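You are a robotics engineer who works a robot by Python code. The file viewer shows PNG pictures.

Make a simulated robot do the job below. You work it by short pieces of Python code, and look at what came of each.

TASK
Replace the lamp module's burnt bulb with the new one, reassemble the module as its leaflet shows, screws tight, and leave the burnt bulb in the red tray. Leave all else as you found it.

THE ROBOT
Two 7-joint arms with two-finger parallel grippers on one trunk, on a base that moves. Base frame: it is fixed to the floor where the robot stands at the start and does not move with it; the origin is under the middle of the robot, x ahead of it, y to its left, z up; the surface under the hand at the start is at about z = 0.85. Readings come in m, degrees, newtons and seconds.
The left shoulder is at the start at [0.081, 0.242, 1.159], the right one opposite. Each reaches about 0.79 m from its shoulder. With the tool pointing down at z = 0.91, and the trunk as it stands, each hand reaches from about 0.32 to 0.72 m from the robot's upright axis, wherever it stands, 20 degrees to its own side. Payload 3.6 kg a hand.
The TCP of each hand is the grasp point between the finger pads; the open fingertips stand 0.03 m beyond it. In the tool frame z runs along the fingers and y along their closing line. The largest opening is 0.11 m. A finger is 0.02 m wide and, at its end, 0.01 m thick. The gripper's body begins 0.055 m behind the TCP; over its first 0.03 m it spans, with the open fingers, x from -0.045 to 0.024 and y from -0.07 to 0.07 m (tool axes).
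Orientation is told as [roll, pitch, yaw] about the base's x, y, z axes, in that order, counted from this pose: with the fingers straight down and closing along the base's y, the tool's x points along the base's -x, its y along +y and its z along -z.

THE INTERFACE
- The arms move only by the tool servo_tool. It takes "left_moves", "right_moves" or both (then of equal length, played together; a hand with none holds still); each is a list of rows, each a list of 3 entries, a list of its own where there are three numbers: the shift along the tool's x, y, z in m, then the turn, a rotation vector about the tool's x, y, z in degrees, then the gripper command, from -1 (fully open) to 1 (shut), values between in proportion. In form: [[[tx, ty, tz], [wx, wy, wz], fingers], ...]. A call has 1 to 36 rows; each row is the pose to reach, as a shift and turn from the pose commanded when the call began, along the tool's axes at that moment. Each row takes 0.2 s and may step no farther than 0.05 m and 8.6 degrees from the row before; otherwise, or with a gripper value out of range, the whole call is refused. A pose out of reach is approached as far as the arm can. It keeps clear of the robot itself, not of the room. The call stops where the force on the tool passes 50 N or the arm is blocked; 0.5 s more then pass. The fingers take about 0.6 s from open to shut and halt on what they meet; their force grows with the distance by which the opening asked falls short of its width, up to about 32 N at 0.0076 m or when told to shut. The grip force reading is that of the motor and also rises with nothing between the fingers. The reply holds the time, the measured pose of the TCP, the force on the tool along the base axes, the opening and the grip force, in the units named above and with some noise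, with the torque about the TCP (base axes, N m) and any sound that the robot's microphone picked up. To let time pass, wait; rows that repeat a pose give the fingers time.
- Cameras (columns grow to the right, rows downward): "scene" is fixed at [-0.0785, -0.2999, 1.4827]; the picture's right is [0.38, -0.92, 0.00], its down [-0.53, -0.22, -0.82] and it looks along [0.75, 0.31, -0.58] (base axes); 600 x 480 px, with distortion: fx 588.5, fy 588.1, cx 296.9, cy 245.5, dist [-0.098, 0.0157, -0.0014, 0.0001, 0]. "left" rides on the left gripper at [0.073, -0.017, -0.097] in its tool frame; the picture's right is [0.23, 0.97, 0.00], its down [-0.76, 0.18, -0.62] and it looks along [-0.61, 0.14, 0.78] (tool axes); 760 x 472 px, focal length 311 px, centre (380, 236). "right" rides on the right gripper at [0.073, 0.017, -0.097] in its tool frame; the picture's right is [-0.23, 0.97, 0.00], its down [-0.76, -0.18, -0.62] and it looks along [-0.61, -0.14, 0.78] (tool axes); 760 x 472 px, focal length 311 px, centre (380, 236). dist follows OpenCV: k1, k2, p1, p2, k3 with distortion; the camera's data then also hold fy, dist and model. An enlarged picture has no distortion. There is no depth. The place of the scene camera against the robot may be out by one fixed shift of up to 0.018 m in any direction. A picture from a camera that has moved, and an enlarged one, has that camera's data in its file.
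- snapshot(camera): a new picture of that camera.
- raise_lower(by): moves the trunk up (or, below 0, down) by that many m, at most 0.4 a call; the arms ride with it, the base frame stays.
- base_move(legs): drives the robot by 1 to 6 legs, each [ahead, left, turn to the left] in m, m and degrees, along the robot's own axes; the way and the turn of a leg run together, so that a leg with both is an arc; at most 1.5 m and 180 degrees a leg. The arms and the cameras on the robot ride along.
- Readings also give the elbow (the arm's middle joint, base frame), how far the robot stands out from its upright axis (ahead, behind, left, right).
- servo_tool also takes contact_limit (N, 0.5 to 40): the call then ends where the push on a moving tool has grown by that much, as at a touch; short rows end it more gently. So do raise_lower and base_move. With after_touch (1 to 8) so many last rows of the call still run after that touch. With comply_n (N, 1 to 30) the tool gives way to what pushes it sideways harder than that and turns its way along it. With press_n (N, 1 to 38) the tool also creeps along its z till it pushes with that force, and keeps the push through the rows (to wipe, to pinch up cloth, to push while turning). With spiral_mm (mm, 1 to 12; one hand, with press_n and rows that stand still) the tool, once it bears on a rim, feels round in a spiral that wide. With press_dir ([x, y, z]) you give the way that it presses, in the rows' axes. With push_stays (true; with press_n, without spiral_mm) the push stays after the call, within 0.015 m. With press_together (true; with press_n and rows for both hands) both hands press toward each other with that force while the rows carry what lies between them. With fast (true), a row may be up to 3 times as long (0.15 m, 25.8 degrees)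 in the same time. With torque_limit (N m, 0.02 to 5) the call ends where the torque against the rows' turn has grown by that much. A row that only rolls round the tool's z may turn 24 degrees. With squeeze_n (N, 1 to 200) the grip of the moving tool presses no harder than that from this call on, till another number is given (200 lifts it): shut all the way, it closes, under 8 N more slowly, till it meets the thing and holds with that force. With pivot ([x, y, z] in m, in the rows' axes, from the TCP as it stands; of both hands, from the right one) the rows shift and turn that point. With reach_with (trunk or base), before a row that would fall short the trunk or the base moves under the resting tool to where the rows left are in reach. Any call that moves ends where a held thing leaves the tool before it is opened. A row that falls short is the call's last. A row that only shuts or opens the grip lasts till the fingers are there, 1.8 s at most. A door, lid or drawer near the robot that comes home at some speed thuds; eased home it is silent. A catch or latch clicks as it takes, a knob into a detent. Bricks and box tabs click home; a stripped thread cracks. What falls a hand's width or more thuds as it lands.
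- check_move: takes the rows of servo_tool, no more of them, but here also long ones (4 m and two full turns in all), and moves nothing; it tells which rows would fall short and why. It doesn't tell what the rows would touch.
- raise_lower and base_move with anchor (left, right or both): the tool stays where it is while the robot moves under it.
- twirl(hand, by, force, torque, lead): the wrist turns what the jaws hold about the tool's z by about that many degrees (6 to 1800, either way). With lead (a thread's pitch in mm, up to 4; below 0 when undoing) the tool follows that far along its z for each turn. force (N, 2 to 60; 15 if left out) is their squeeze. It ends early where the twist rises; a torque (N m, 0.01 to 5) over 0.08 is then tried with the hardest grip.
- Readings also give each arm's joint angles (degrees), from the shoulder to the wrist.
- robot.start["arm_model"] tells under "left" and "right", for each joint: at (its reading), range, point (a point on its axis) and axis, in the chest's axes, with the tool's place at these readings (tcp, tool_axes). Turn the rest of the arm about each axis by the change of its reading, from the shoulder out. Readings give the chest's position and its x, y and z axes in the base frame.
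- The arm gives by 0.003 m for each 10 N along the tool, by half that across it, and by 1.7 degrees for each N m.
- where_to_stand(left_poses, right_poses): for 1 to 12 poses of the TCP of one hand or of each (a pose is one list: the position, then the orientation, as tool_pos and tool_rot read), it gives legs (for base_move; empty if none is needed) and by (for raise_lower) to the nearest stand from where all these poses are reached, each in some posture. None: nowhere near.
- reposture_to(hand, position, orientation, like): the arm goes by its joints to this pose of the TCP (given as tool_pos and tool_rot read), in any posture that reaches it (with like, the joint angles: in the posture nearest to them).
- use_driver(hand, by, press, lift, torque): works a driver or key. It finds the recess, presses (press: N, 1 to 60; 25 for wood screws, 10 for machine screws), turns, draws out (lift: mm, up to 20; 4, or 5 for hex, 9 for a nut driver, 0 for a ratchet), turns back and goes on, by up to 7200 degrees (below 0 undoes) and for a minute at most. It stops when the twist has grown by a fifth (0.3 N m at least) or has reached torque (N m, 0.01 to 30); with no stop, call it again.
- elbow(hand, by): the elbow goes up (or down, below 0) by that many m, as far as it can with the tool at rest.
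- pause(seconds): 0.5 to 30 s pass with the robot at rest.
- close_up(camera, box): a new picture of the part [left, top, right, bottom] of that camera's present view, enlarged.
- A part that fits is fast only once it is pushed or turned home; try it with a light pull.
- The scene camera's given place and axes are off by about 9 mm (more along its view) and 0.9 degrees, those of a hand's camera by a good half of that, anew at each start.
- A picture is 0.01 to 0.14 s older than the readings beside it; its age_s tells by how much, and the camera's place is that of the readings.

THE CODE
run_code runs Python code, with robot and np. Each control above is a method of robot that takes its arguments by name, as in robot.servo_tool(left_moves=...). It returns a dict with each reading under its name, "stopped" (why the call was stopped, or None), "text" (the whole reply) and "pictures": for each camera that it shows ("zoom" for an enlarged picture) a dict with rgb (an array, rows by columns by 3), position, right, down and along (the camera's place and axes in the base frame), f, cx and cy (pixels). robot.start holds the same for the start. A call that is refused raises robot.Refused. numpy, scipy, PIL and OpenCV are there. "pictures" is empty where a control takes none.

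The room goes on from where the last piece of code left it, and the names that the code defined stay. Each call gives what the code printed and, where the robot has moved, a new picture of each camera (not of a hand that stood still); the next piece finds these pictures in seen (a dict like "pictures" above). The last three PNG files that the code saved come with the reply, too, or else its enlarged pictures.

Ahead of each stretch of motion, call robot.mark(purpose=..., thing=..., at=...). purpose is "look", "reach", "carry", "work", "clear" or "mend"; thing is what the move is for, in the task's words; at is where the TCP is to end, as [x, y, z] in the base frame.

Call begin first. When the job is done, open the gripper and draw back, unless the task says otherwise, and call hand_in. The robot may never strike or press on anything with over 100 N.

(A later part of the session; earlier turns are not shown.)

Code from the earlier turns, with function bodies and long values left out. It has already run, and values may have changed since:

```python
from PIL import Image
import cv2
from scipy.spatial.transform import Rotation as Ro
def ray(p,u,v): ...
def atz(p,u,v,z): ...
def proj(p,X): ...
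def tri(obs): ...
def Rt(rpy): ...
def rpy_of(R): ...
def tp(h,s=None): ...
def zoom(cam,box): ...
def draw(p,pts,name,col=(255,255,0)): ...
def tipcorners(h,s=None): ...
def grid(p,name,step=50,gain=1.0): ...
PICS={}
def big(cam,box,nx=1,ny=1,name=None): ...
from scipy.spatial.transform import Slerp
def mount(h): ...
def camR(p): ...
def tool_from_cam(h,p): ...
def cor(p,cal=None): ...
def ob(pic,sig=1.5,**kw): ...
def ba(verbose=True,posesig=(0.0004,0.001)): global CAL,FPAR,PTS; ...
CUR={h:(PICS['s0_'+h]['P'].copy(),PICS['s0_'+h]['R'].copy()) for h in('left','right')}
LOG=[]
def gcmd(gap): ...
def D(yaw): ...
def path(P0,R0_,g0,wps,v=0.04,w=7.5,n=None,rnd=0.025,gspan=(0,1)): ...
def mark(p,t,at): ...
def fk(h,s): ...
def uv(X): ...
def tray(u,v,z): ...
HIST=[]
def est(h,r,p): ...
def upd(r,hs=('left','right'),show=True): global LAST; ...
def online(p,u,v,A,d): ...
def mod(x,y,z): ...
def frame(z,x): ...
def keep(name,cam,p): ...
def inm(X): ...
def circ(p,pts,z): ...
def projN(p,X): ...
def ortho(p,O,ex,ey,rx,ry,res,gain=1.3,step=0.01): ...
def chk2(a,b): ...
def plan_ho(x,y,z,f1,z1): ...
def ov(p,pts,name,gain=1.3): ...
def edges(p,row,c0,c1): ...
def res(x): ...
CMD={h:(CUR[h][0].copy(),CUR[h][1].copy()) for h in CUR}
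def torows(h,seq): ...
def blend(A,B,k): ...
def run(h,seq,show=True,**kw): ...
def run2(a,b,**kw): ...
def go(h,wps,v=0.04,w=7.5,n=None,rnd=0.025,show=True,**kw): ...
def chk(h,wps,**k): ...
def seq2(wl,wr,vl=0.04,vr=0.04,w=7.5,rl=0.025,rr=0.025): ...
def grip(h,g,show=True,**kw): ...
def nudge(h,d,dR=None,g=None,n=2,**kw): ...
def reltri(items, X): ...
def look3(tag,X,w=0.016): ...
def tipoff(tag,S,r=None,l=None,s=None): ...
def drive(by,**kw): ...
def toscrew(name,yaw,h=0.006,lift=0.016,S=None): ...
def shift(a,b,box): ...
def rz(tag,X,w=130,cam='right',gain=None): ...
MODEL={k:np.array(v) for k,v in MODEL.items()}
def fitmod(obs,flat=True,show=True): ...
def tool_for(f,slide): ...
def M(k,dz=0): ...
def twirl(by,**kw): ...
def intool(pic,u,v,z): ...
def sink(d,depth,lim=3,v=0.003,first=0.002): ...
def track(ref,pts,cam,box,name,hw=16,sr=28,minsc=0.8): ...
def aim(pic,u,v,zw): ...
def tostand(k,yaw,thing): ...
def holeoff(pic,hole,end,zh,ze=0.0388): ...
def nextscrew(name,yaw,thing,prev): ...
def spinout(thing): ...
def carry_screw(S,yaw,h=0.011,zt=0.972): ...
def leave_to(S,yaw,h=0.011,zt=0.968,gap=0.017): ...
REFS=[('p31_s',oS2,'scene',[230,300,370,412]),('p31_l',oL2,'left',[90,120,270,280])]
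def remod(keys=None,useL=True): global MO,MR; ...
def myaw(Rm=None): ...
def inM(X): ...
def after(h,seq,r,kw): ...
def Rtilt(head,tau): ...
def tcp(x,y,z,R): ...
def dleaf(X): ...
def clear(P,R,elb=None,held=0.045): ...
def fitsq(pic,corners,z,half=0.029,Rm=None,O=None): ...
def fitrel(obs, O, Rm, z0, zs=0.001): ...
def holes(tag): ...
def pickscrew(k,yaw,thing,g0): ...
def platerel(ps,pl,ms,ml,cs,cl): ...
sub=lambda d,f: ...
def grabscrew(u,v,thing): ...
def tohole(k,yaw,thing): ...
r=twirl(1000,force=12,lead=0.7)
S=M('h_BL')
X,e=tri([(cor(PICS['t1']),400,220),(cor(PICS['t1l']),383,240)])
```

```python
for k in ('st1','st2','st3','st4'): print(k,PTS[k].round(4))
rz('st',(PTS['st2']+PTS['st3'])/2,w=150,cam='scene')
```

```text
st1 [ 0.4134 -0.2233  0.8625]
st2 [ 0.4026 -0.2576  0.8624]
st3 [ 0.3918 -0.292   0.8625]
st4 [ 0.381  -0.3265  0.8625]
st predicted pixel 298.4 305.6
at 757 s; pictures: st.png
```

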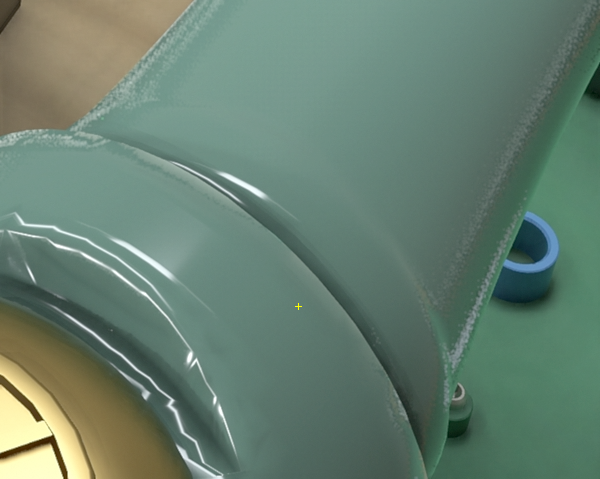

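```python
import re
tprev=None
for t in LOG:
    L=t.split('\n'); tt=[l for l in L if l.startswith('time')]
    ex=[l for l in L if not l.startswith(('time','left_','right_','trunk','robot x','stands','chest'))]
    if any('turn' in l or 'rolled' in l or 'stroke' in l for l in ex): print(tprev,tt,ex)
    if tt: tprev=tt[0]
```

```text
['time: 533.2'] ["right joints allow a turn about the tool's z of: [260.0, -100.0]", "stopped in row 7 (right hand): the force on the tool changed by as much as was asked; the commanded pose now lies on the row's line, as far along as the tool got"]
time: 533.2 ['time: 533.5'] ["right joints allow a turn about the tool's z of: [260.0, -100.0]"]
time: 533.5 ['time: 537.3'] ["right joints allow a turn about the tool's z of: [170.0, -200.0]"]
time: 537.3 ['time: 539.0'] ["right joints allow a turn about the tool's z of: [170.0, -200.0]", "stopped in row 6 (right hand): the force on the tool changed by as much as was asked; the commanded pose now lies on the row's line, as far along as the tool got"]
time: 539.0 ['time: 539.9'] ["right joints allow a turn about the tool's z of: [170.0, -200.0]"]
time: 539.9 ['time: 595.5'] ['fingers rolled: -900.0', 'strokes: 6', 'stopped: the grip shut on nothing']
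time: 595.5 ['time: 596.1'] ["right joints allow a turn about the tool's z of: [350.0, -20.0]"]
time: 596.1 ['time: 596.8'] ["right joints allow a turn about the tool's z of: [350.0, -20.0]"]
time: 596.8 ['time: 612.1'] ['fingers rolled: -180.0', 'strokes: 2', 'stopped: it has come off its thread and is still held']
time: 612.1 ['time: 616.0'] ["right joints allow a turn about the tool's z of: [260.0, -90.0]"]
time: 616.0 ['time: 616.8'] ["right joints allow a turn about the tool's z of: [260.0, -90.0]"]
time: 616.8 ['time: 618.3'] ["right joints allow a turn about the tool's z of: [260.0, -90.0]", "stopped in row 5 (right hand): the force on the tool changed by as much as was asked; the commanded pose now lies on the row's line, as far along as the tool got"]
time: 618.3 ['time: 619.0'] ["right joints allow a turn about the tool's z of: [260.0, -90.0]"]
time: 619.0 ['time: 622.0'] ["right joints allow a turn about the tool's z of: [240.0, -140.0]"]
time: 622.0 ['time: 623.2'] ["right joints allow a turn about the tool's z of: [230.0, -140.0]"]
time: 623.2 ['time: 624.5'] ["right joints allow a turn about the tool's z of: [230.0, -140.0]"]
time: 624.5 ['time: 626.5'] ["right joints allow a turn about the tool's z of: [240.0, -140.0]"]
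time: 626.5 ['time: 630.0'] ["right joints allow a turn about the tool's z of: [290.0, -70.0]"]
time: 630.0 ['time: 631.4'] ["right joints allow a turn about the tool's z of: [290.0, -70.0]", "stopped in row 5 (right hand): the force on the tool changed by as much as was asked; the commanded pose now lies on the row's line, as far along as the tool got"]
time: 631.4 ['time: 632.0'] ["right joints allow a turn about the tool's z of: [290.0, -70.0]"]
time: 632.0 ['time: 635.7'] ["right joints allow a turn about the tool's z of: [230.0, -140.0]"]
time: 635.7 ['time: 636.7'] ["right joints allow a turn about the tool's z of: [230.0, -140.0]"]
time: 636.7 ['time: 637.9'] ["right joints allow a turn about the tool's z of: [230.0, -140.0]"]
time: 637.9 ['time: 639.0'] ["right joints allow a turn about the tool's z of: [230.0, -140.0]"]
time: 639.0 ['time: 641.3'] ["right joints allow a turn about the tool's z of: [230.0, -140.0]"]
time: 641.3 ['time: 643.6'] ["right joints allow a turn about the tool's z of: [260.0, -110.0]"]
time: 643.6 ['time: 645.1'] ["right joints allow a turn about the tool's z of: [260.0, -110.0]", "stopped in row 5 (right hand): the force on the tool changed by as much as was asked; the commanded pose now lies on the row's line, as far along as the tool got"]
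time: 645.1 ['time: 645.7'] ["right joints allow a turn about the tool's z of: [260.0, -110.0]"]
time: 645.7 ['time: 649.0'] ["right joints allow a turn about the tool's z of: [210.0, -210.0]"]
time: 649.0 ['time: 650.7'] ["right joints allow a turn about the tool's z of: [210.0, -200.0]"]
time: 650.7 ['time: 652.3'] ["right joints allow a turn about the tool's z of: [210.0, -200.0]"]
time: 652.3 ['time: 654.6'] ["right joints allow a turn about the tool's z of: [200.0, -220.0]"]
time: 654.6 ['time: 658.2'] ["right joints allow a turn about the tool's z of: [270.0, -100.0]"]
time: 658.2 ['time: 659.9'] ["right joints allow a turn about the tool's z of: [250.0, -90.0]"]
time: 659.9 ['time: 661.6'] ["right joints allow a turn about the tool's z of: [250.0, -90.0]", "stopped in row 6 (right hand): the force on the tool changed by as much as was asked; the commanded pose now lies on the row's line, as far along as the tool got"]
time: 661.6 ['time: 662.1'] ["right joints allow a turn about the tool's z of: [250.0, -90.0]"]
time: 662.1 ['time: 665.8'] ["right joints allow a turn about the tool's z of: [270.0, -70.0]"]
time: 665.8 ['time: 667.1'] ["right joints allow a turn about the tool's z of: [270.0, -70.0]"]
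time: 667.1 ['time: 667.9'] ["right joints allow a turn about the tool's z of: [270.0, -70.0]"]
time: 667.9 ['time: 671.5'] ["right joints allow a turn about the tool's z of: [240.0, -140.0]"]
time: 671.5 ['time: 673.2'] ["right joints allow a turn about the tool's z of: [230.0, -140.0]"]
time: 673.2 ['time: 675.6'] ["right joints allow a turn about the tool's z of: [230.0, -140.0]", "stopped in row 9 (right hand): the force on the tool changed by as much as was asked; the commanded pose now lies on the row's line, as far along as the tool got"]
time: 675.6 ['time: 676.1'] ["right joints allow a turn about the tool's z of: [230.0, -140.0]"]
time: 676.1 ['time: 678.5'] ["right joints allow a turn about the tool's z of: [260.0, -110.0]"]
time: 678.5 ['time: 679.7'] ["right joints allow a turn about the tool's z of: [260.0, -110.0]"]
time: 679.7 ['time: 680.6'] ["right joints allow a turn about the tool's z of: [260.0, -110.0]"]
time: 680.6 ['time: 683.0'] ["right joints allow a turn about the tool's z of: [230.0, -140.0]"]
time: 683.0 ['time: 684.3'] ["right joints allow a turn about the tool's z of: [230.0, -140.0]"]
time: 684.3 ['time: 686.0'] ["right joints allow a turn about the tool's z of: [230.0, -140.0]", "stopped in row 6 (right hand): the force on the tool changed by as much as was asked; the commanded pose now lies on the row's line, as far along as the tool got"]
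time: 686.0 ['time: 686.5'] ["right joints allow a turn about the tool's z of: [230.0, -140.0]"]
time: 686.5 ['time: 690.1'] ["right joints allow a turn about the tool's z of: [300.0, -70.0]"]
time: 690.1 ['time: 691.4'] ["right joints allow a turn about the tool's z of: [290.0, -70.0]"]
time: 691.4 ['time: 692.7'] ["right joints allow a turn about the tool's z of: [290.0, -70.0]"]
time: 692.7 ['time: 696.5'] ["right joints allow a turn about the tool's z of: [230.0, -140.0]"]
time: 696.5 ['time: 698.3'] ["right joints allow a turn about the tool's z of: [230.0, -140.0]"]
time: 698.3 ['time: 699.8'] ["right joints allow a turn about the tool's z of: [230.0, -140.0]", "stopped in row 5 (right hand): the force on the tool changed by as much as was asked; the commanded pose now lies on the row's line, as far along as the tool got"]
time: 699.8 ['time: 700.6'] ["right joints allow a turn about the tool's z of: [230.0, -140.0]"]
time: 700.6 ['time: 703.1'] ["right joints allow a turn about the tool's z of: [260.0, -110.0]"]
time: 703.1 ['time: 704.7'] ["right joints allow a turn about the tool's z of: [260.0, -120.0]", "stopped in row 6 (right hand): the force on the tool changed by as much as was asked; the commanded pose now lies on the row's line, as far along as the tool got"]
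time: 704.7 ['time: 705.3'] ["right joints allow a turn about the tool's z of: [260.0, -120.0]"]
time: 705.3 ['time: 708.7'] ["right joints allow a turn about the tool's z of: [330.0, -30.0]"]
time: 708.7 ['time: 709.4'] ["right joints allow a turn about the tool's z of: [330.0, -40.0]"]
time: 709.4 ['time: 711.0'] ["right joints allow a turn about the tool's z of: [330.0, -40.0]", "stopped in row 5 (right hand): the force on the tool changed by as much as was asked; the commanded pose now lies on the row's line, as far along as the tool got"]
time: 711.0 ['time: 757.1'] ['fingers rolled: 1000.0', 'strokes: 6']
at 757 s; pictures: none, as the robot has not moved
```

```python
tprev=None
for t in LOG:
    L=t.split('\n'); tt=[l for l in L if l.startswith('time')]
    ex=[l for l in L if not l.startswith(('time','left_','right_','trunk','robot x','stands','chest','right joints','left joints','stopped in row'))]
    if ex: print(tprev,tt,ex)
    if tt: tprev=tt[0]
```

```text
time: 19.2 ['time: 20.9'] ['heard: pop']
time: 32.7 ['time: 34.4'] ['heard: pop']
time: 69.5 ['time: 132.4'] ['turned: -603.0']
time: 136.9 ['time: 187.1'] ['turned: -268.0']
time: 189.6 ['time: 218.3'] ['turned: -179.0']
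time: 220.4 ['time: 266.4'] ['turned: -239.0']
time: 281.0 ['time: 324.9'] ['fingers rolled: -680.0', 'strokes: 5', 'stopped: it has come off its thread and is still held']
time: 336.7 ['time: 404.9'] ['fingers rolled: -1020.0', 'strokes: 7']
time: 404.9 ['time: 420.0'] ['fingers rolled: -180.0', 'strokes: 2', 'stopped: it has come off its thread and is still held']
time: 430.9 ['time: 500.5'] ['fingers rolled: -1070.0', 'strokes: 7']
time: 500.5 ['time: 527.9'] ['fingers rolled: -350.0', 'strokes: 3', 'stopped: it has come off its thread and is still held']
time: 539.9 ['time: 595.5'] ['fingers rolled: -900.0', 'strokes: 6', 'stopped: the grip shut on nothing']
time: 596.8 ['time: 612.1'] ['fingers rolled: -180.0', 'strokes: 2', 'stopped: it has come off its thread and is still held']
time: 711.0 ['time: 757.1'] ['fingers rolled: 1000.0', 'strokes: 6']
at 757 s; pictures: none, as the robot has not moved
```

```python
X,e=tri([(cor(PICS['t1']),400,220),(cor(PICS['t1l']),383,240)]); 
C,e2=tri([(cor(PICS['t1']),338,293),(cor(PICS['t1l']),463,232)]); print(X,C,(X-C)*1e3,e,e2)
print({k:v for k,v in MODEL.items() if k.endswith('BL')})
for t in ('t1','t1l'):
    c={'t1':(400,215),'t1l':(390,235)}[t]; s={'t1':3,'t1l':5}[t]
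    Mx=np.array([[s,0,300-s*c[0]],[0,s,300-s*c[1]]],float)
    g=cv2.warpAffine(np.ascontiguousarray(PICS[t]['rgb']),Mx,(600,600),flags=cv2.INTER_CUBIC); Image.fromarray((255*(g/255.)**0.7).astype(np.uint8)).save(t+'_z.png')
```

```text
[ 0.4995 -0.0468  0.9045] [ 0.5087 -0.0398  0.8994] [-9.1536 -7.      5.0775] [0.0004497499405198932, 0.0004497499405200526] [0.000473049409936784, 0.0004730494099369059]
{'s_BL': array([0.0359, 0.0359, 0.0532]), 'pl_BL': array([0.0448, 0.045 , 0.05  ]), 'r_BL': array([0.0516, 0.0617, 0.042 ]), 'b_BL': array([0.0516, 0.0617, 0.0003]), 'h_BL': array([0.0359, 0.0359, 0.05  ]), 'o_BL': array([0.0359, 0.0359, 0.0472])}
at 757 s; pictures: t1_z.png, t1l_z.png
```

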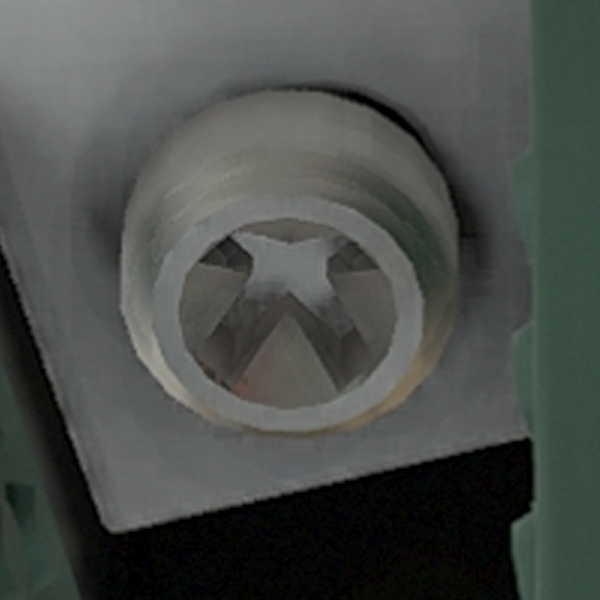

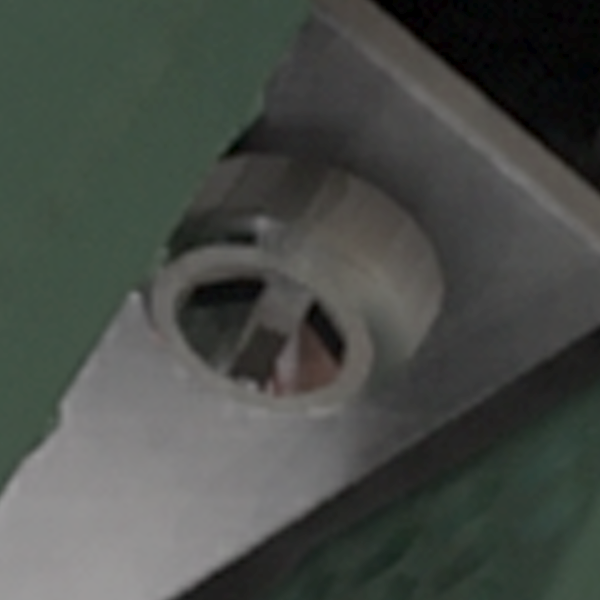

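```python
for i,(r,c) in enumerate(HIST):
    if 'fingers rolled' in r['text']:
        p=HIST[i-1][0]
        print(p.get('time'),p.get('right_tool_pos'),p.get('right_ft_force'),'->',r['time'],r['right_tool_pos'],r['right_ft_force'],[l for l in r['text'].split('\n') if l.startswith(('fingers','stopped','strokes'))])
```

```text
281.0 [0.4209, -0.1029, 0.9293] [0.3, 0.5, 0.7] -> 324.9 [0.4206, -0.1036, 0.9369] [-0.1, 0.4, -0.2] ['fingers rolled: -680.0', 'strokes: 5', 'stopped: it has come off its thread and is still held']
336.7 [0.4892, -0.1199, 0.9294] [-0.3, -0.1, 2.4] -> 404.9 [0.4882, -0.1189, 0.9341] [0.3, -0.5, 0.5] ['fingers rolled: -1020.0', 'strokes: 7']
404.9 [0.4882, -0.1189, 0.9341] [0.3, -0.5, 0.5] -> 420.0 [0.4868, -0.1173, 0.9394] [-0.1, -0.2, -0.9] ['fingers rolled: -180.0', 'strokes: 2', 'stopped: it has come off its thread and is still held']
430.9 [0.5022, -0.0493, 0.9299] [0.1, 0.1, -1.2] -> 500.5 [0.505, -0.0493, 0.9356] [-0.3, 0.1, -0.4] ['fingers rolled: -1070.0', 'strokes: 7']
500.5 [0.505, -0.0493, 0.9356] [-0.3, 0.1, -0.4] -> 527.9 [0.5036, -0.0504, 0.939] [-0.1, -0.5, 0.2] ['fingers rolled: -350.0', 'strokes: 3', 'stopped: it has come off its thread and is still held']
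539.9 [0.4324, -0.0378, 0.9303] [0.1, 0.8, 0.6] -> 595.5 [0.4325, -0.0366, 0.9375] [-0.9, 0.4, 0.3] ['fingers rolled: -900.0', 'strokes: 6', 'stopped: the grip shut on nothing']
596.8 [0.4301, -0.0375, 0.9318] [-0.2, -0.9, -0.5] -> 612.1 [0.4331, -0.0378, 0.9368] [0.6, 0.2, 0.8] ['fingers rolled: -180.0', 'strokes: 2', 'stopped: it has come off its thread and is still held']
711.0 [0.4993, -0.0454, 0.9336] [-0.4, 0.0, -1.7] -> 757.1 [0.5002, -0.046, 0.9337] [0.8, 0.6, -0.4] ['fingers rolled: 1000.0', 'strokes: 6']
at 757 s; pictures: none, as the robot has not moved
```

```python
d=aim('t1',396,220,0.9045)
mark('work','first screw',CUR['right'][0]+d-[0,0,0.002])
nudge('right',0.8*d+[0,0,-0.0021],n=2)
r=twirl(720,force=12,lead=0.7,torque=0.04)
remod()
S=M('h_BL'); rz('t2',S+[0,0,0.004],w=126); rz('t2l',S+[0,0,0.004],w=126,cam='left')
```

```text
offset mm tool [ 1.24 -0.38 -0.01]
right t 757.9 pos [ 0.4991 -0.0466  0.9302] rpy [ 0.4 -0.2 79.4] F [0.2, 0.2, 0.2] T [-0.02, -0.01, 0.03] gap 0.0147 gf 0.1 j [94.9, 18.9, -85.9, 92.7, -132.1, 112.7, 137.1]
   err mm right [-0.4  0.3 -1.7]
right t 799.8 pos [ 0.4998 -0.0475  0.931 ] rpy [  -0.4    0.4 -132.8] F [-0.2, -1.3, -0.2] T [0.0, -0.01, -0.01] gap 0.0147 gf 0.1 j [104.8, 19.0, -98.7, 93.1, -116.5, 98.3, -3.7]
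STOPPED: the twist at the wrist rose to the torque asked for
  >> ['fingers rolled: 397.0', 'strokes: 6', 'stopped: the twist at the wrist rose to the torque asked for']
module [-0.0006  0.0061  0.85  ] turn 8.26 n 6 res [ 1.1 11.8  1.9  0.7 12.4 13.3]
t2 predicted pixel 384.3 238.3
t2l predicted pixel 385.2 240.6
at 800 s; pictures: scene, right, t2.png, t2l.png
```

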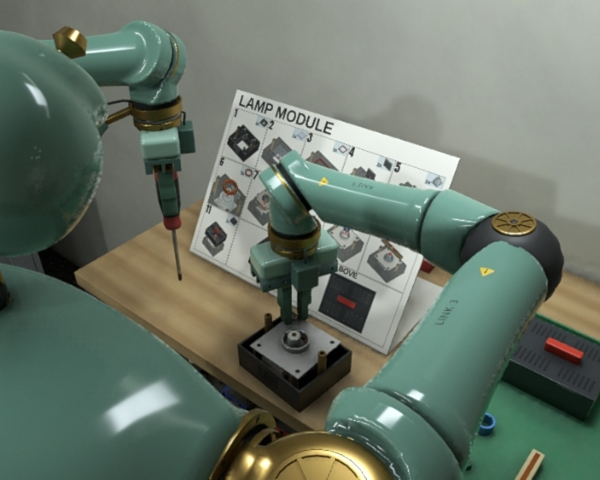

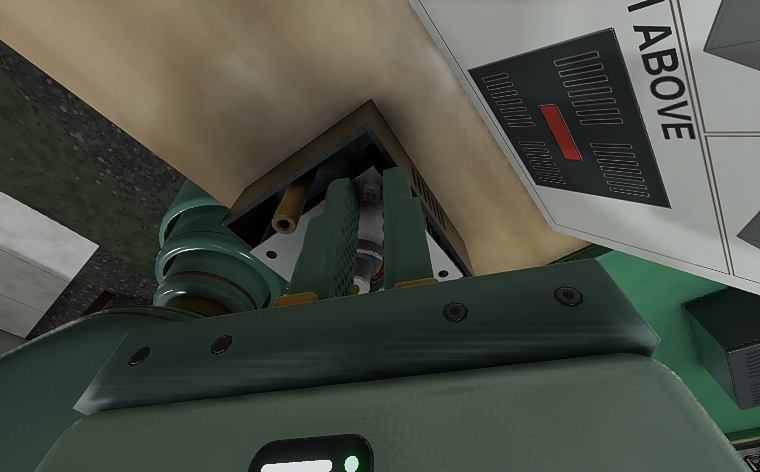

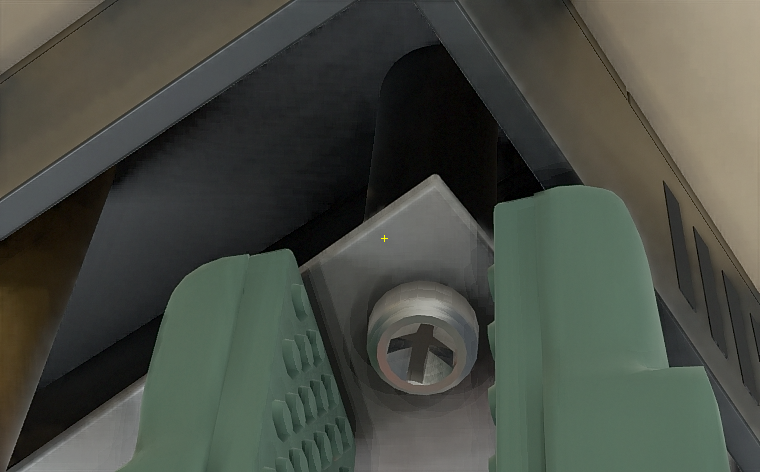

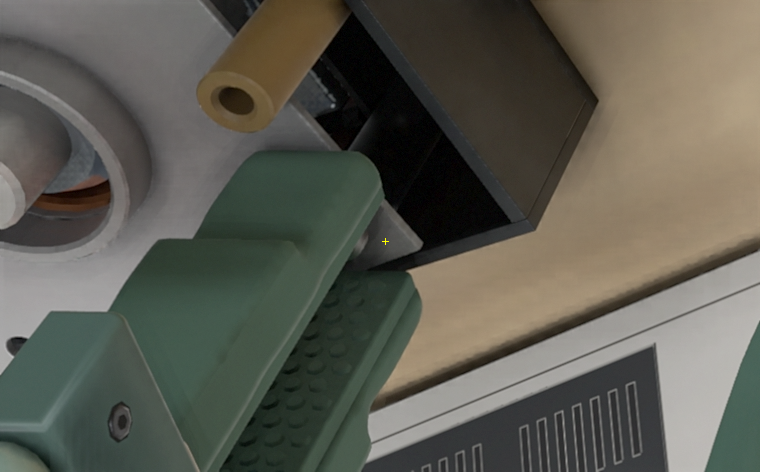

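```python
print([(r[0],r[1],r[2],r[3]) for r in REFS])
z=big('scene',[225,300,365,412],name='m_s')
z=big('left',[250,0,550,186],name='m_l')
print(proj(cor(keep('tmp','left',robot.snapshot(camera='left')['pictures']['left'])),mod(0,0,0.9)))
```

```text
[('p31_s', {'post_L': (176, 75), 'post_R': (457, 185), 'r_FL': (72, 222), 'r_FR': (407, 362), 'r_BR': (546, 158), 'r_BL': (232, 38), 'b_FR': (404, 452)}, 'scene', [230, 300, 370, 412]), ('p31_l', {'post_L': (457, 268), 'post_R': (273, 411), 'r_FL': (371, 86), 'r_FR': (166, 280), 'r_BL': (631, 310), 'r_BR': (424, 450), 'b_FL': (432, 37), 'b_BL': (661, 248)}, 'left', [90, 120, 270, 280])]
[182.7536 225.8443]
at 800 s; pictures: 941_zoom.png, 942_zoom.png
```

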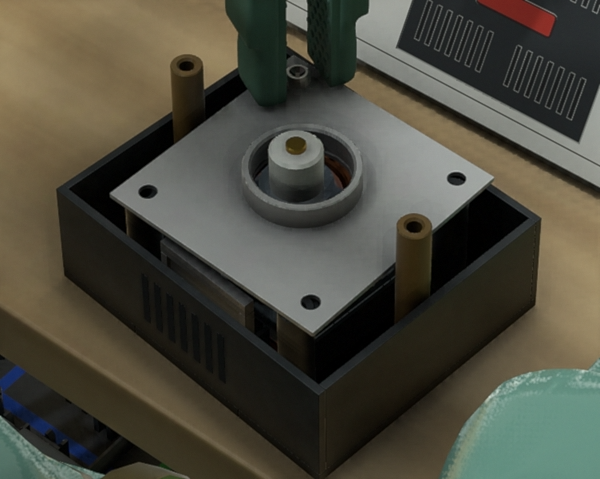

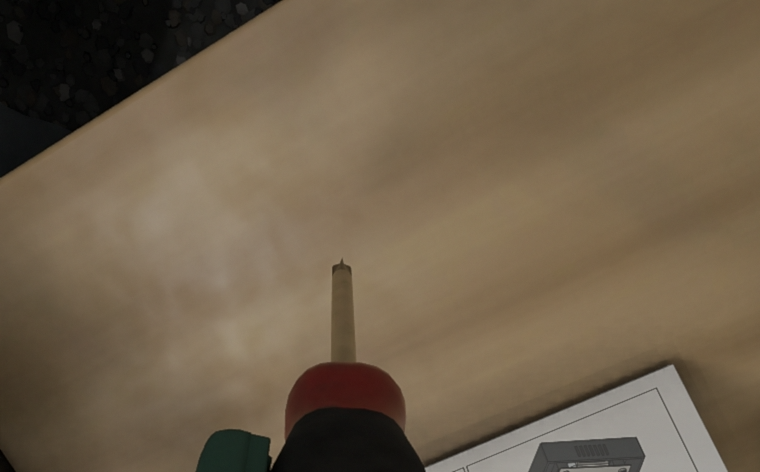

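```python
z=big('left',[90,120,270,280],name='m_l'); Image.fromarray((255*(z['rgb']/255.)**0.7).astype(np.uint8)).save('a.png')
O,Rm=fitmod({'m_s':{'post_L':(186,64),'post_R':(414,225),'r_FL':(56,189),'r_FR':(320,394),'r_BR':(542,217),'b_FL':(64,274),'b_BR':(534,303)}})
x=fitrel({'m_s':{'h_FL':(148,191),'h_FR':(310,302),'h_BR':(457,178),'pl_FL':(109,193),'pl_FR':(314,331),'pl_BR':(494,177)}},O,Rm,0)
z=big('scene',[255,335,355,415],name='m_s2'); Image.fromarray((255*(z['rgb']/255.)**0.55).astype(np.uint8)).save('b.png')
```

```text
module [-0.0143  0.0056  0.85  ] turn [ 0.    0.   -6.54] rms mm 0.26
part in module mm [ 1.68 -1.15 -0.14] turn 2.88 rms 0.22
at 800 s; pictures: a.png, b.png
```

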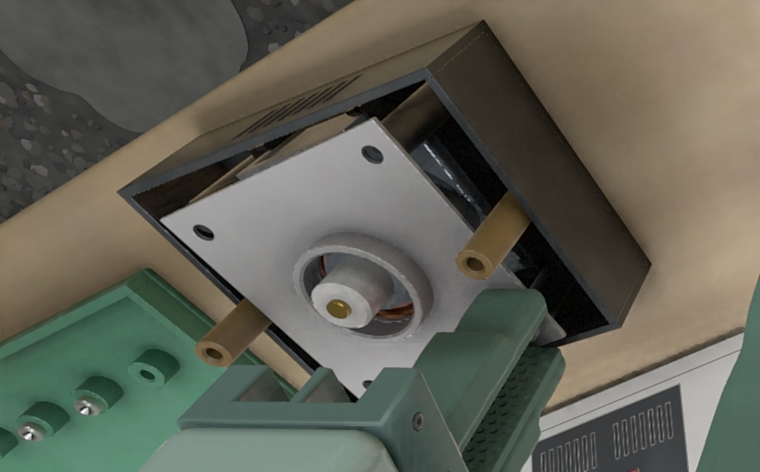

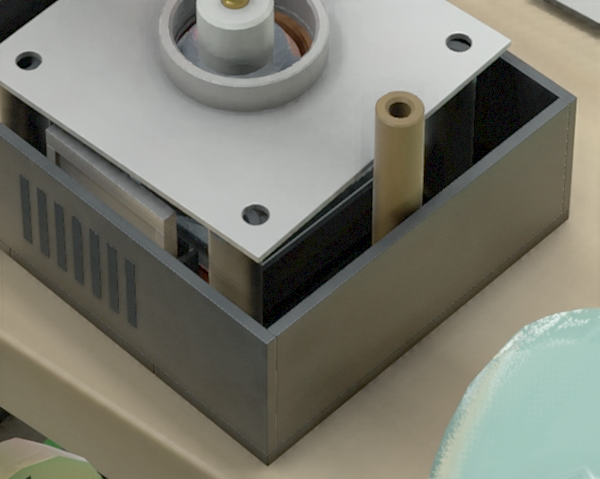

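```python
O,Rm=fitmod({'m_s':{'post_L':(186,64),'post_R':(414,225),'r_FL':(56,189),'r_FR':(320,394),'r_BR':(542,217),'b_FL':(64,274),'b_BR':(534,303)},
             'm_l':{'post_L':(474,264),'post_R':(213,353),'r_FL':(427,67),'r_FR':(117,192),'r_BL':(621,327),'b_FL':(485,20),'b_BL':(651,264)}})
MO,MR=O,Rm
x=fitrel({'m_s':{'h_FL':(148,191),'h_FR':(310,302),'h_BR':(457,178),'pl_FL':(109,193),'pl_FR':(314,331),'pl_BR':(494,177)},'m_l':{'h_FL':(373,154),'h_FR':(203,232),'pl_FL':(376,118),'pl_FR':(161,219)}},O,Rm,0)
X,e=tri([(cor(PICS['m_s']),296,144),(cor(PICS['m_l']),339,309)]); print('bulb top in module',inM(X),e,MODEL['bulbtop'])
d=aim('t2',422,355,0.9033); print(d, CUR['right'][0], inM(atz(cor(PICS['t2']),422,355,0.9033)))
```

```text
module [-0.0137  0.0061  0.85  ] turn [ 0.    0.   -6.71] rms mm 0.47
part in module mm [ 1.96 -1.04 -1.17] turn 2.96 rms 0.28
bulb top in module [-0.     -0.0003  0.0682] [0.0001436805755654842, 0.00014368057556564032] [0.     0.     0.0692]
offset mm tool [-1.15 -0.25 -0.01]
[-0.001  -0.0007  0.    ] [ 0.4998 -0.0475  0.931 ] [0.0347 0.035  0.0533]
at 800 s; pictures: none, as the robot has not moved
```

```python
mark('mend','first screw',CUR['right'][0]+d)
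nudge('right',0.8*d+[0,0,0.0004],g=gcmd(0.0118),n=1)
grip('right',1.0,squeeze_n=12)
P,R=CMD['right']
run('right',[(P,R@Ro.from_rotvec([0,0,-a],degrees=True).as_matrix(),1.0) for a in (12,32,52,70,80)])
grip('right',gcmd(0.016))
z=big('scene',[225,300,365,412],name='m_s3')
rz('t3',CUR['right'][0]-[0,0,0.027],w=126)
```

```text
right t 800.6 pos [ 0.4988 -0.0472  0.9306] rpy [  -0.5    0.3 -132.8] F [-0.1, 0.2, 0.8] T [0.01, -0.01, 0.02] gap 0.0119 gf 0.2 j [104.8, 19.0, -98.7, 93.3, -116.5, 98.4, -3.5]
   err mm right [-0.2  0.9 -0.8]
right t 801.2 pos [ 0.499  -0.0475  0.9307] rpy [  -0.4    0.4 -132.9] F [1.4, 0.7, 1.3] T [0.01, -0.03, -0.02] gap 0.0079 gf 19.4 j [104.8, 19.1, -98.7, 93.3, -116.6, 98.3, -3.5]
right t 802.8 pos [ 0.4994 -0.0478  0.9311] rpy [  0.3   0.5 -52.6] F [-0.7, 0.2, -0.8] T [0.01, 0.04, -0.05] gap 0.0074 gf 19.2 j [110.4, 17.9, -106.0, 93.2, -108.1, 90.8, -81.4]
   err mm right [ 0.5 -0.2  0. ]
right t 803.3 pos [ 0.4995 -0.0482  0.9314] rpy [  0.2   0.4 -52.7] F [-0.8, 0.3, 0.0] T [-0.01, -0.02, 0.03] gap 0.0155 gf 0.0 j [110.4, 17.9, -105.9, 93.3, -108.1, 90.8, -81.2]
t3 predicted pixel 384.7 239.0
at 803 s; pictures: scene, right, t3.png
```

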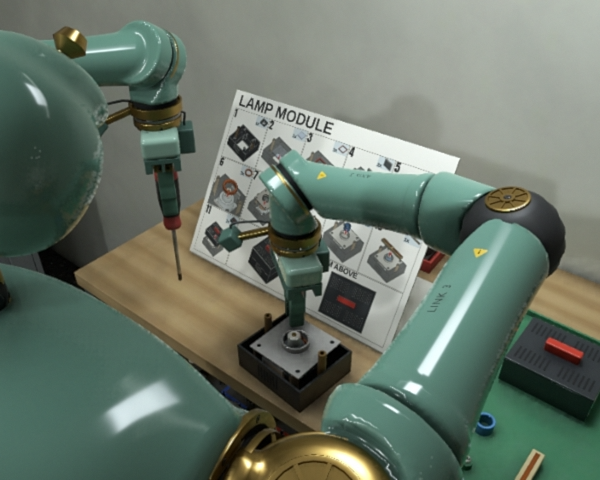

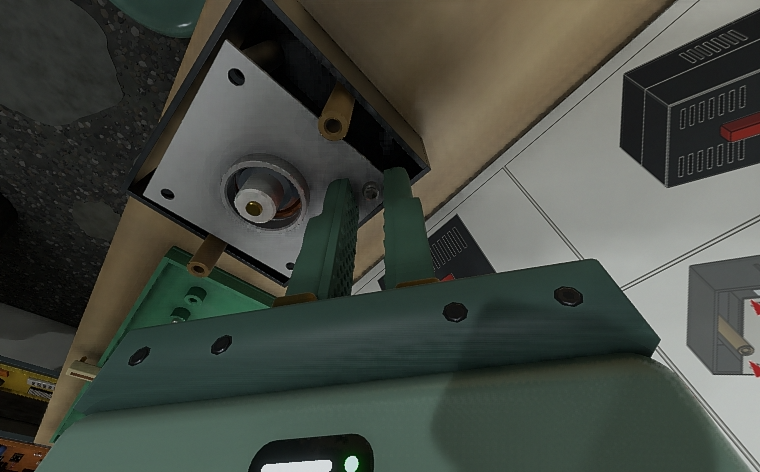

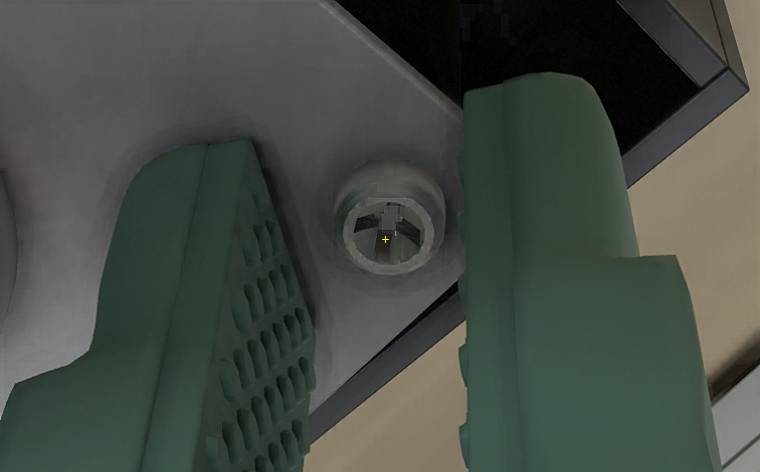

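```python
P,R=CMD['right']; C=MO.copy(); R1=D(2.0); s_=Slerp([0,1],Ro.from_matrix([R,R1]))
w=[(np.array([P[0],P[1],0.960]),s_(0.15).as_matrix(),gcmd(0.018)),(np.array([C[0],C[1],0.963]),s_(0.92).as_matrix(),gcmd(0.054)),(np.array([C[0],C[1],0.9335]),R1,gcmd(0.054))]
c=chk('right',w,v=0.018); print(c)
mark('mend','plate',[C[0],C[1],0.9335]); go('right',w,v=0.018,rnd=0.012)
z=big('right',[230,40,530,226],name='c_r'); Image.fromarray((255*(z['rgb']/255.)**0.7).astype(np.uint8)).save('a.png')
z=big('scene',[225,300,365,412],name='m_s3'); Image.fromarray((255*(z['rgb']/255.)**0.7).astype(np.uint8)).save('b.png')
```

```text
every row is in reach
right t 806.1 pos [ 0.4547 -0.0673  0.9319] rpy [ 0.  -0.2  1.9] F [-0.1, 0.3, 0.1] T [-0.02, 0.0, 0.03] gap 0.0533 gf 0.0 j [114.7, 22.6, -109.7, 106.7, -106.8, 86.5, -126.6]
   err mm right [ 1.2 -0.1 -1.6]
at 806 s; pictures: scene, right, a.png, b.png
```

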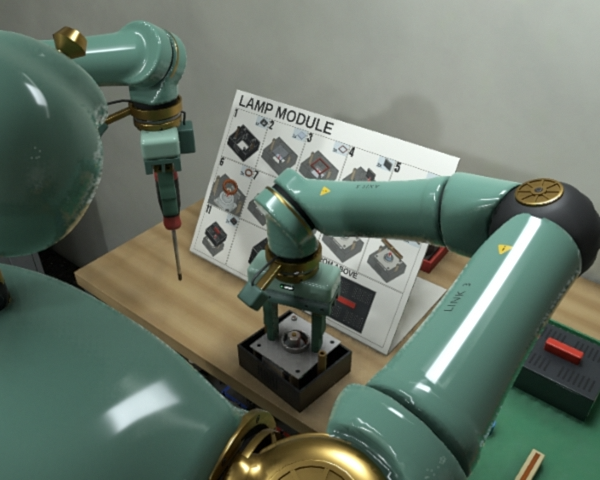

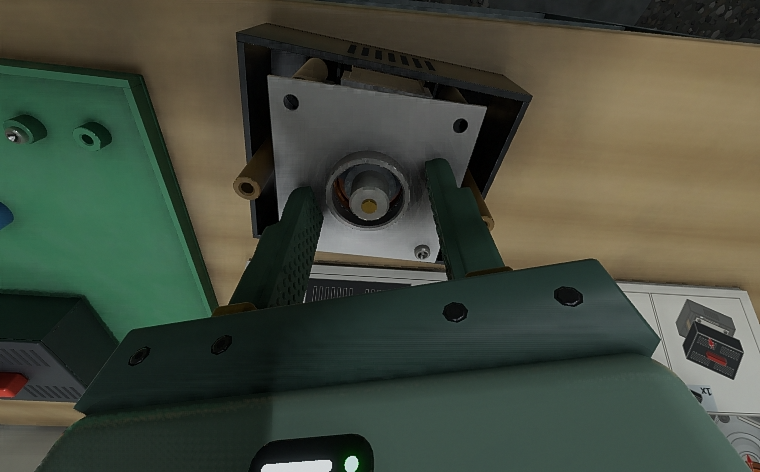

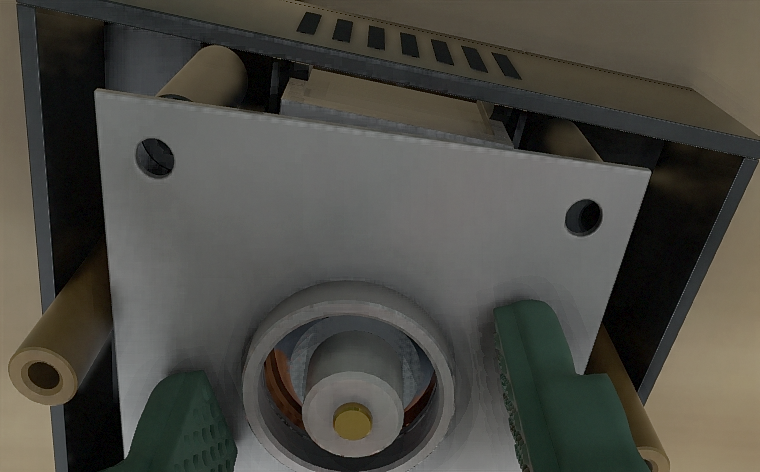

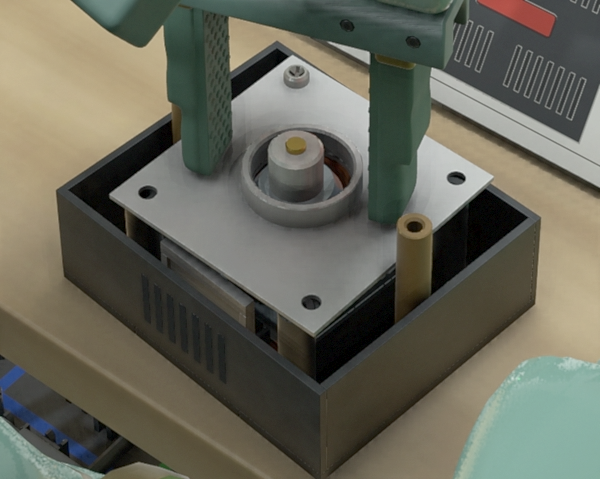

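```python
d=aim('c_r',353,421,0.9190)
P,R=CUR['right']; dy=(R.T@d)[1]
mark('mend','plate',P+d)
if abs(dy)>0.0004: nudge('right',R[:,1]*dy,g=gcmd(0.048),n=1)
grip('right',1.0,squeeze_n=7)
z=big('right',[230,40,530,226],name='c_r'); Image.fromarray((255*(z['rgb']/255.)**0.6).astype(np.uint8)).save('a.png')
z=big('scene',[225,300,365,412],name='m_s3'); Image.fromarray((255*(z['rgb']/255.)**0.7).astype(np.uint8)).save('b.png')
z=big('left',[90,120,270,280],name='m_l3'); Image.fromarray((255*(z['rgb']/255.)**0.7).astype(np.uint8)).save('c.png')
```

```text
offset mm tool [ 2.43  0.25 -0.01]
right t 807.5 pos [ 0.4544 -0.0673  0.9318] rpy [-0.1 -0.   1.8] F [-0.6, -0.7, 0.6] T [-0.04, -0.01, -0.01] gap 0.0391 gf 10.2 j [114.7, 22.5, -109.7, 106.5, -106.6, 86.7, -126.7]
at 808 s; pictures: scene, right, a.png, b.png, c.png
```

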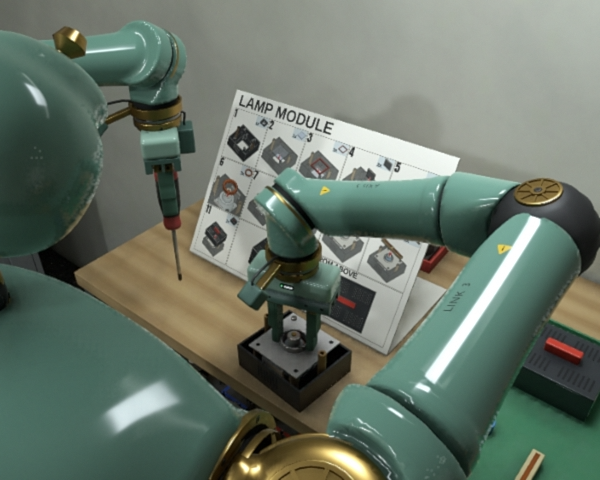

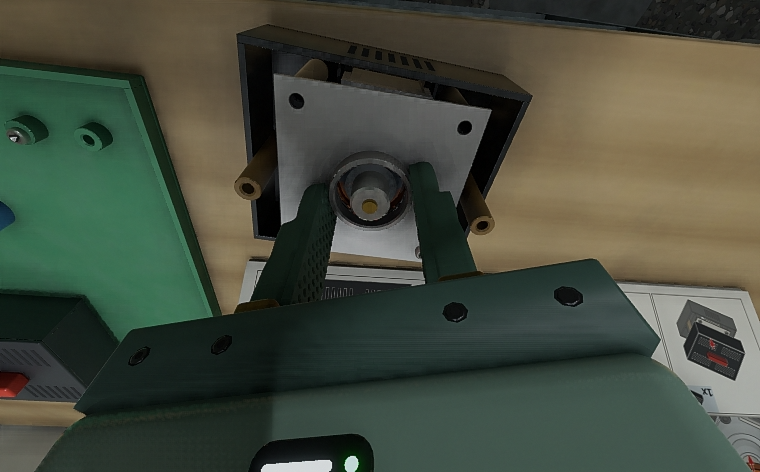

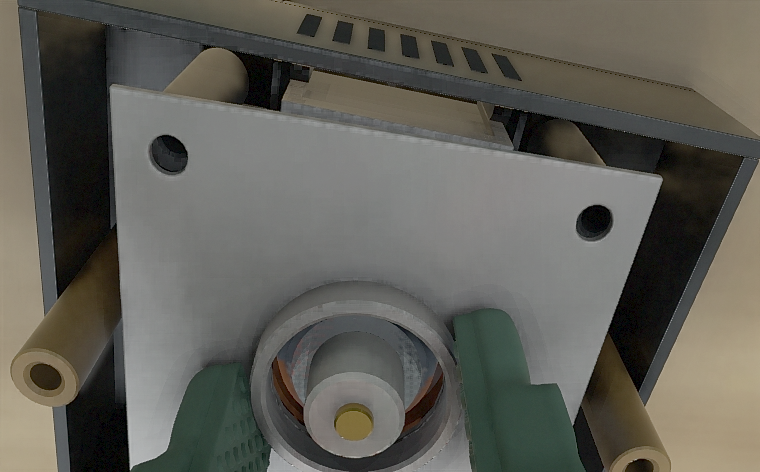

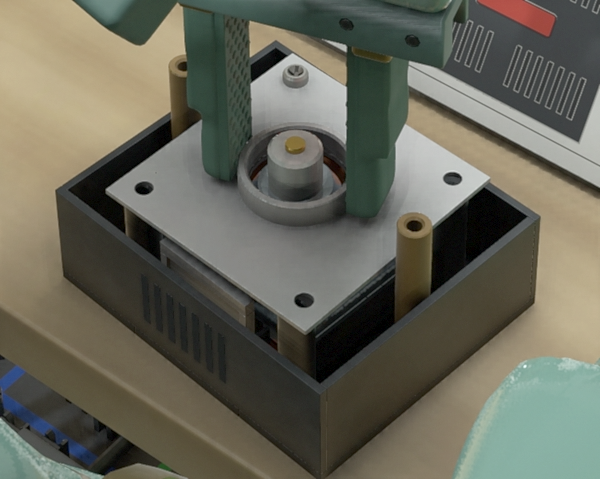

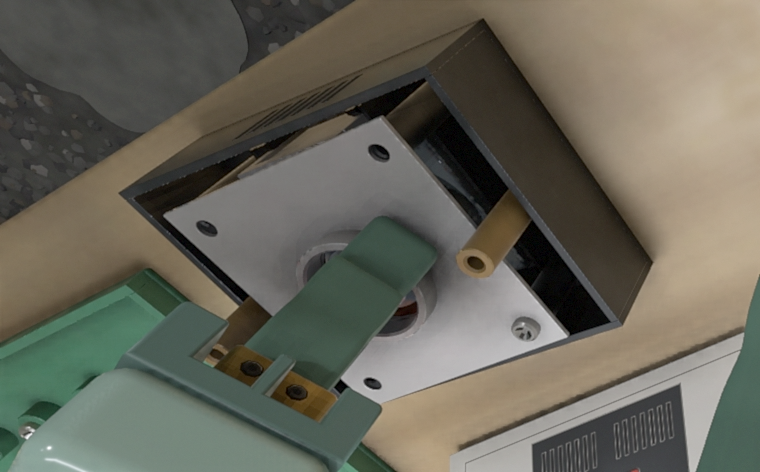

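```python
os_={'post_R':(414,225),'r_FL':(56,189),'r_FR':(320,394),'r_BR':(541,216),'b_FL':(63,274),'b_BR':(534,303),'bulbtop':(295,144)}
ol={'post_L':(475,263),'r_FL':(427,66),'r_FR':(118,192),'r_BL':(622,326),'b_FL':(485,18),'b_BL':(653,262)}
orr={'post_R':(45,377),'r_FR':(19,4),'bulbtop':(354,422),'post_L':(641,470)}
ps={'h_FL':(144,188),'h_FR':(304,300),'h_BR':(453,179),'pl_FL':(105,190),'pl_FR':(307,329),'pl_BR':(491,177)}
pl={'h_FL':(379,152),'h_FR':(207,228),'h_BR':(373,383),'pl_FL':(383,116),'pl_FR':(164,215),'pl_BL':(570,336)}
pr={'h_FR':(169,155),'h_FL':(594,222),'pl_FR':(110,86),'pl_FL':(662,179)}
Os={};Rs={}
for k,o,p in(('m_s3',os_,ps),('m_l3',ol,pl),('c_r',orr,pr)):
    Os[k],Rs[k]=fitmod({k:o}); x=fitrel({k:p},Os[k],Rs[k],0,zs=0.0002)
x=fitrel({'m_s3':ps,'m_l3':pl,'c_r':pr},Os,Rs,0,zs=0.0005)
for k in('FL','FR','BR','BL'): print(k,((Ro.from_rotvec([0,0,x[3]]).apply(MODEL['h_'+k])+x[:3]-MODEL['h_'+k])*1e3).round(2))
out=[]
for k in('h_FR','h_FL'):
    z=rz('hh',M(k),w=126); u,v=proj(cor(z),M(k)); g=z['rgb'].astype(float)
    Mx=np.array([[2.5,0,200-2.5*u],[0,2.5,200-2.5*v]]); g=cv2.warpAffine(np.ascontiguousarray(z['rgb']),Mx,(400,400),flags=cv2.INTER_CUBIC); out.append((255*np.clip(g/120.,0,1)**0.6).astype(np.uint8))
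Image.fromarray(np.hstack(out)).save('a.png')
```

```text
module [-0.0145  0.0057  0.85  ] turn [ 0.    0.   -6.43] rms mm 0.22
part in module mm [1.33 0.1  0.  ] turn 2.0 rms 0.27
module [-0.0135  0.007   0.85  ] turn [ 0.    0.   -6.43] rms mm 0.16
part in module mm [ 1.45  0.76 -0.06] turn 1.98 rms 0.2
module [-0.0136  0.0066  0.85  ] turn [ 0.    0.   -5.38] rms mm 1.06
part in module mm [ 1.3  -0.22 -0.56] turn 0.97 rms 0.35
part in module mm [ 1.53  0.31 -0.52] turn 1.81 rms 0.38
FL [ 0.41 -0.84 -0.52]
FR [ 2.68 -0.8  -0.52]
BR [ 2.64  1.46 -0.52]
BL [ 0.38  1.43 -0.52]
hh predicted pixel 385.1 237.2
hh predicted pixel 385.0 239.2
at 808 s; pictures: hh.png, a.png
```

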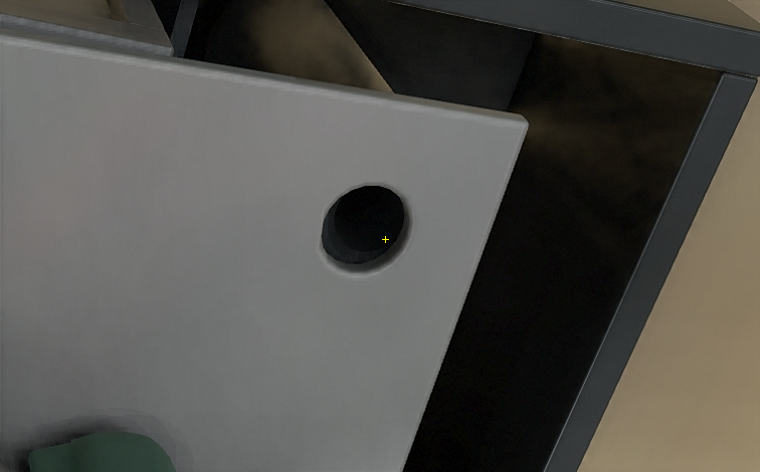

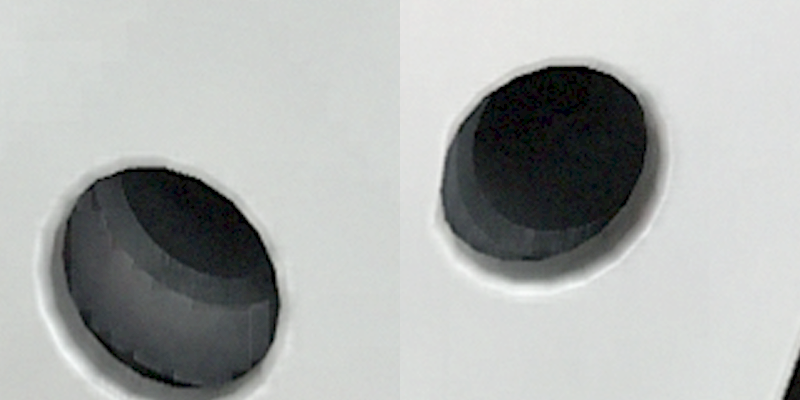

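```python
d=MR@np.array([-0.0016,-0.0004,0])
nudge('right',d,dR=[0,0,np.radians(-2.0)],n=3)
def views():
    z=big('right',[230,40,530,226],name='c_r')
    z=big('scene',[225,300,365,412],name='m_s4'); 
    z=big('left',[90,120,270,280],name='m_l4')
PICS['ref_s']=PICS['m_s3']; PICS['ref_l']=PICS['m_l3']
def platefit():
    Os={};Rs={};obs={}
    for ref,cam,box,o,p in(('ref_s','scene',[225,300,365,412],os_,ps),('ref_l','left',[90,120,270,280],ol,pl)):
        o2=track(ref,{k:v for k,v in o.items() if v[1]>12},cam,box,'n_'+cam,hw=10,sr=25,minsc=0.8)
        p2=track(ref,p,cam,box,'n_'+cam,hw=9,sr=22,minsc=0.75)
        print(cam,list(o2),list(p2))
        Os['n_'+cam],Rs['n_'+cam]=fitmod({'n_'+cam:o2}); obs['n_'+cam]=p2; fitrel({'n_'+cam:p2},Os['n_'+cam],Rs['n_'+cam],0,zs=0.0002)
    x=fitrel(obs,Os,Rs,0,zs=0.0003)
    for k in('FL','FR','BR','BL'): print(k,((Ro.from_rotvec([0,0,x[3]]).apply(MODEL['h_'+k])+x[:3]-MODEL['h_'+k])*1e3).round(2))
    return x
x=platefit()
def holepics(keys=('h_FR','h_FL')):
    out=[]
    for k in keys:
        z=rz('hh',M(k),w=126); u,v=proj(cor(z),M(k))
        Mx=np.array([[2.0,0,200-2.0*u],[0,2.0,200-2.0*v]]); g=cv2.warpAffine(np.ascontiguousarray(z['rgb']),Mx,(400,400),flags=cv2.INTER_CUBIC); out.append((255*np.clip(g/120.,0,1)**0.6).astype(np.uint8))
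    Image.fromarray(np.hstack(out)).save('a.png')
holepics()
```

```text
right t 808.4 pos [ 0.4525 -0.0682  0.9326] rpy [-0.   0.1  0.1] F [-0.3, -0.5, 0.4] T [-0.01, 0.03, -0.01] gap 0.0388 gf 9.0 j [114.7, 22.7, -109.6, 107.0, -106.8, 86.9, -124.6]
   err mm right [ 0.1 -1.1 -0.1]
scene ['post_R', 'r_FL', 'r_FR', 'r_BR', 'b_FL', 'b_BR', 'bulbtop'] ['h_FL', 'h_FR', 'h_BR', 'pl_FL', 'pl_FR', 'pl_BR']
module [-0.0145  0.0057  0.85  ] turn [ 0.    0.   -6.43] rms mm 0.23
part in module mm [-0.63 -1.07  0.01] turn 0.34 rms 0.3
left ['post_L', 'r_FL', 'r_FR', 'r_BL', 'b_FL', 'b_BL'] ['h_FL', 'h_FR', 'h_BR', 'pl_FL', 'pl_FR', 'pl_BL']
module [-0.0136  0.0068  0.85  ] turn [ 0.    0.   -6.45] rms mm 0.14
part in module mm [-0.64 -0.53  0.07] turn 0.41 rms 0.24
part in module mm [-0.52 -0.87 -0.22] turn 0.39 rms 0.28
FL [-0.76 -1.11 -0.22]
FR [-0.27 -1.11 -0.22]
BR [-0.28 -0.63 -0.22]
BL [-0.76 -0.63 -0.22]
hh predicted pixel 381.2 237.9
hh predicted pixel 385.8 238.2
at 808 s; pictures: scene, hh.png, a.png
```

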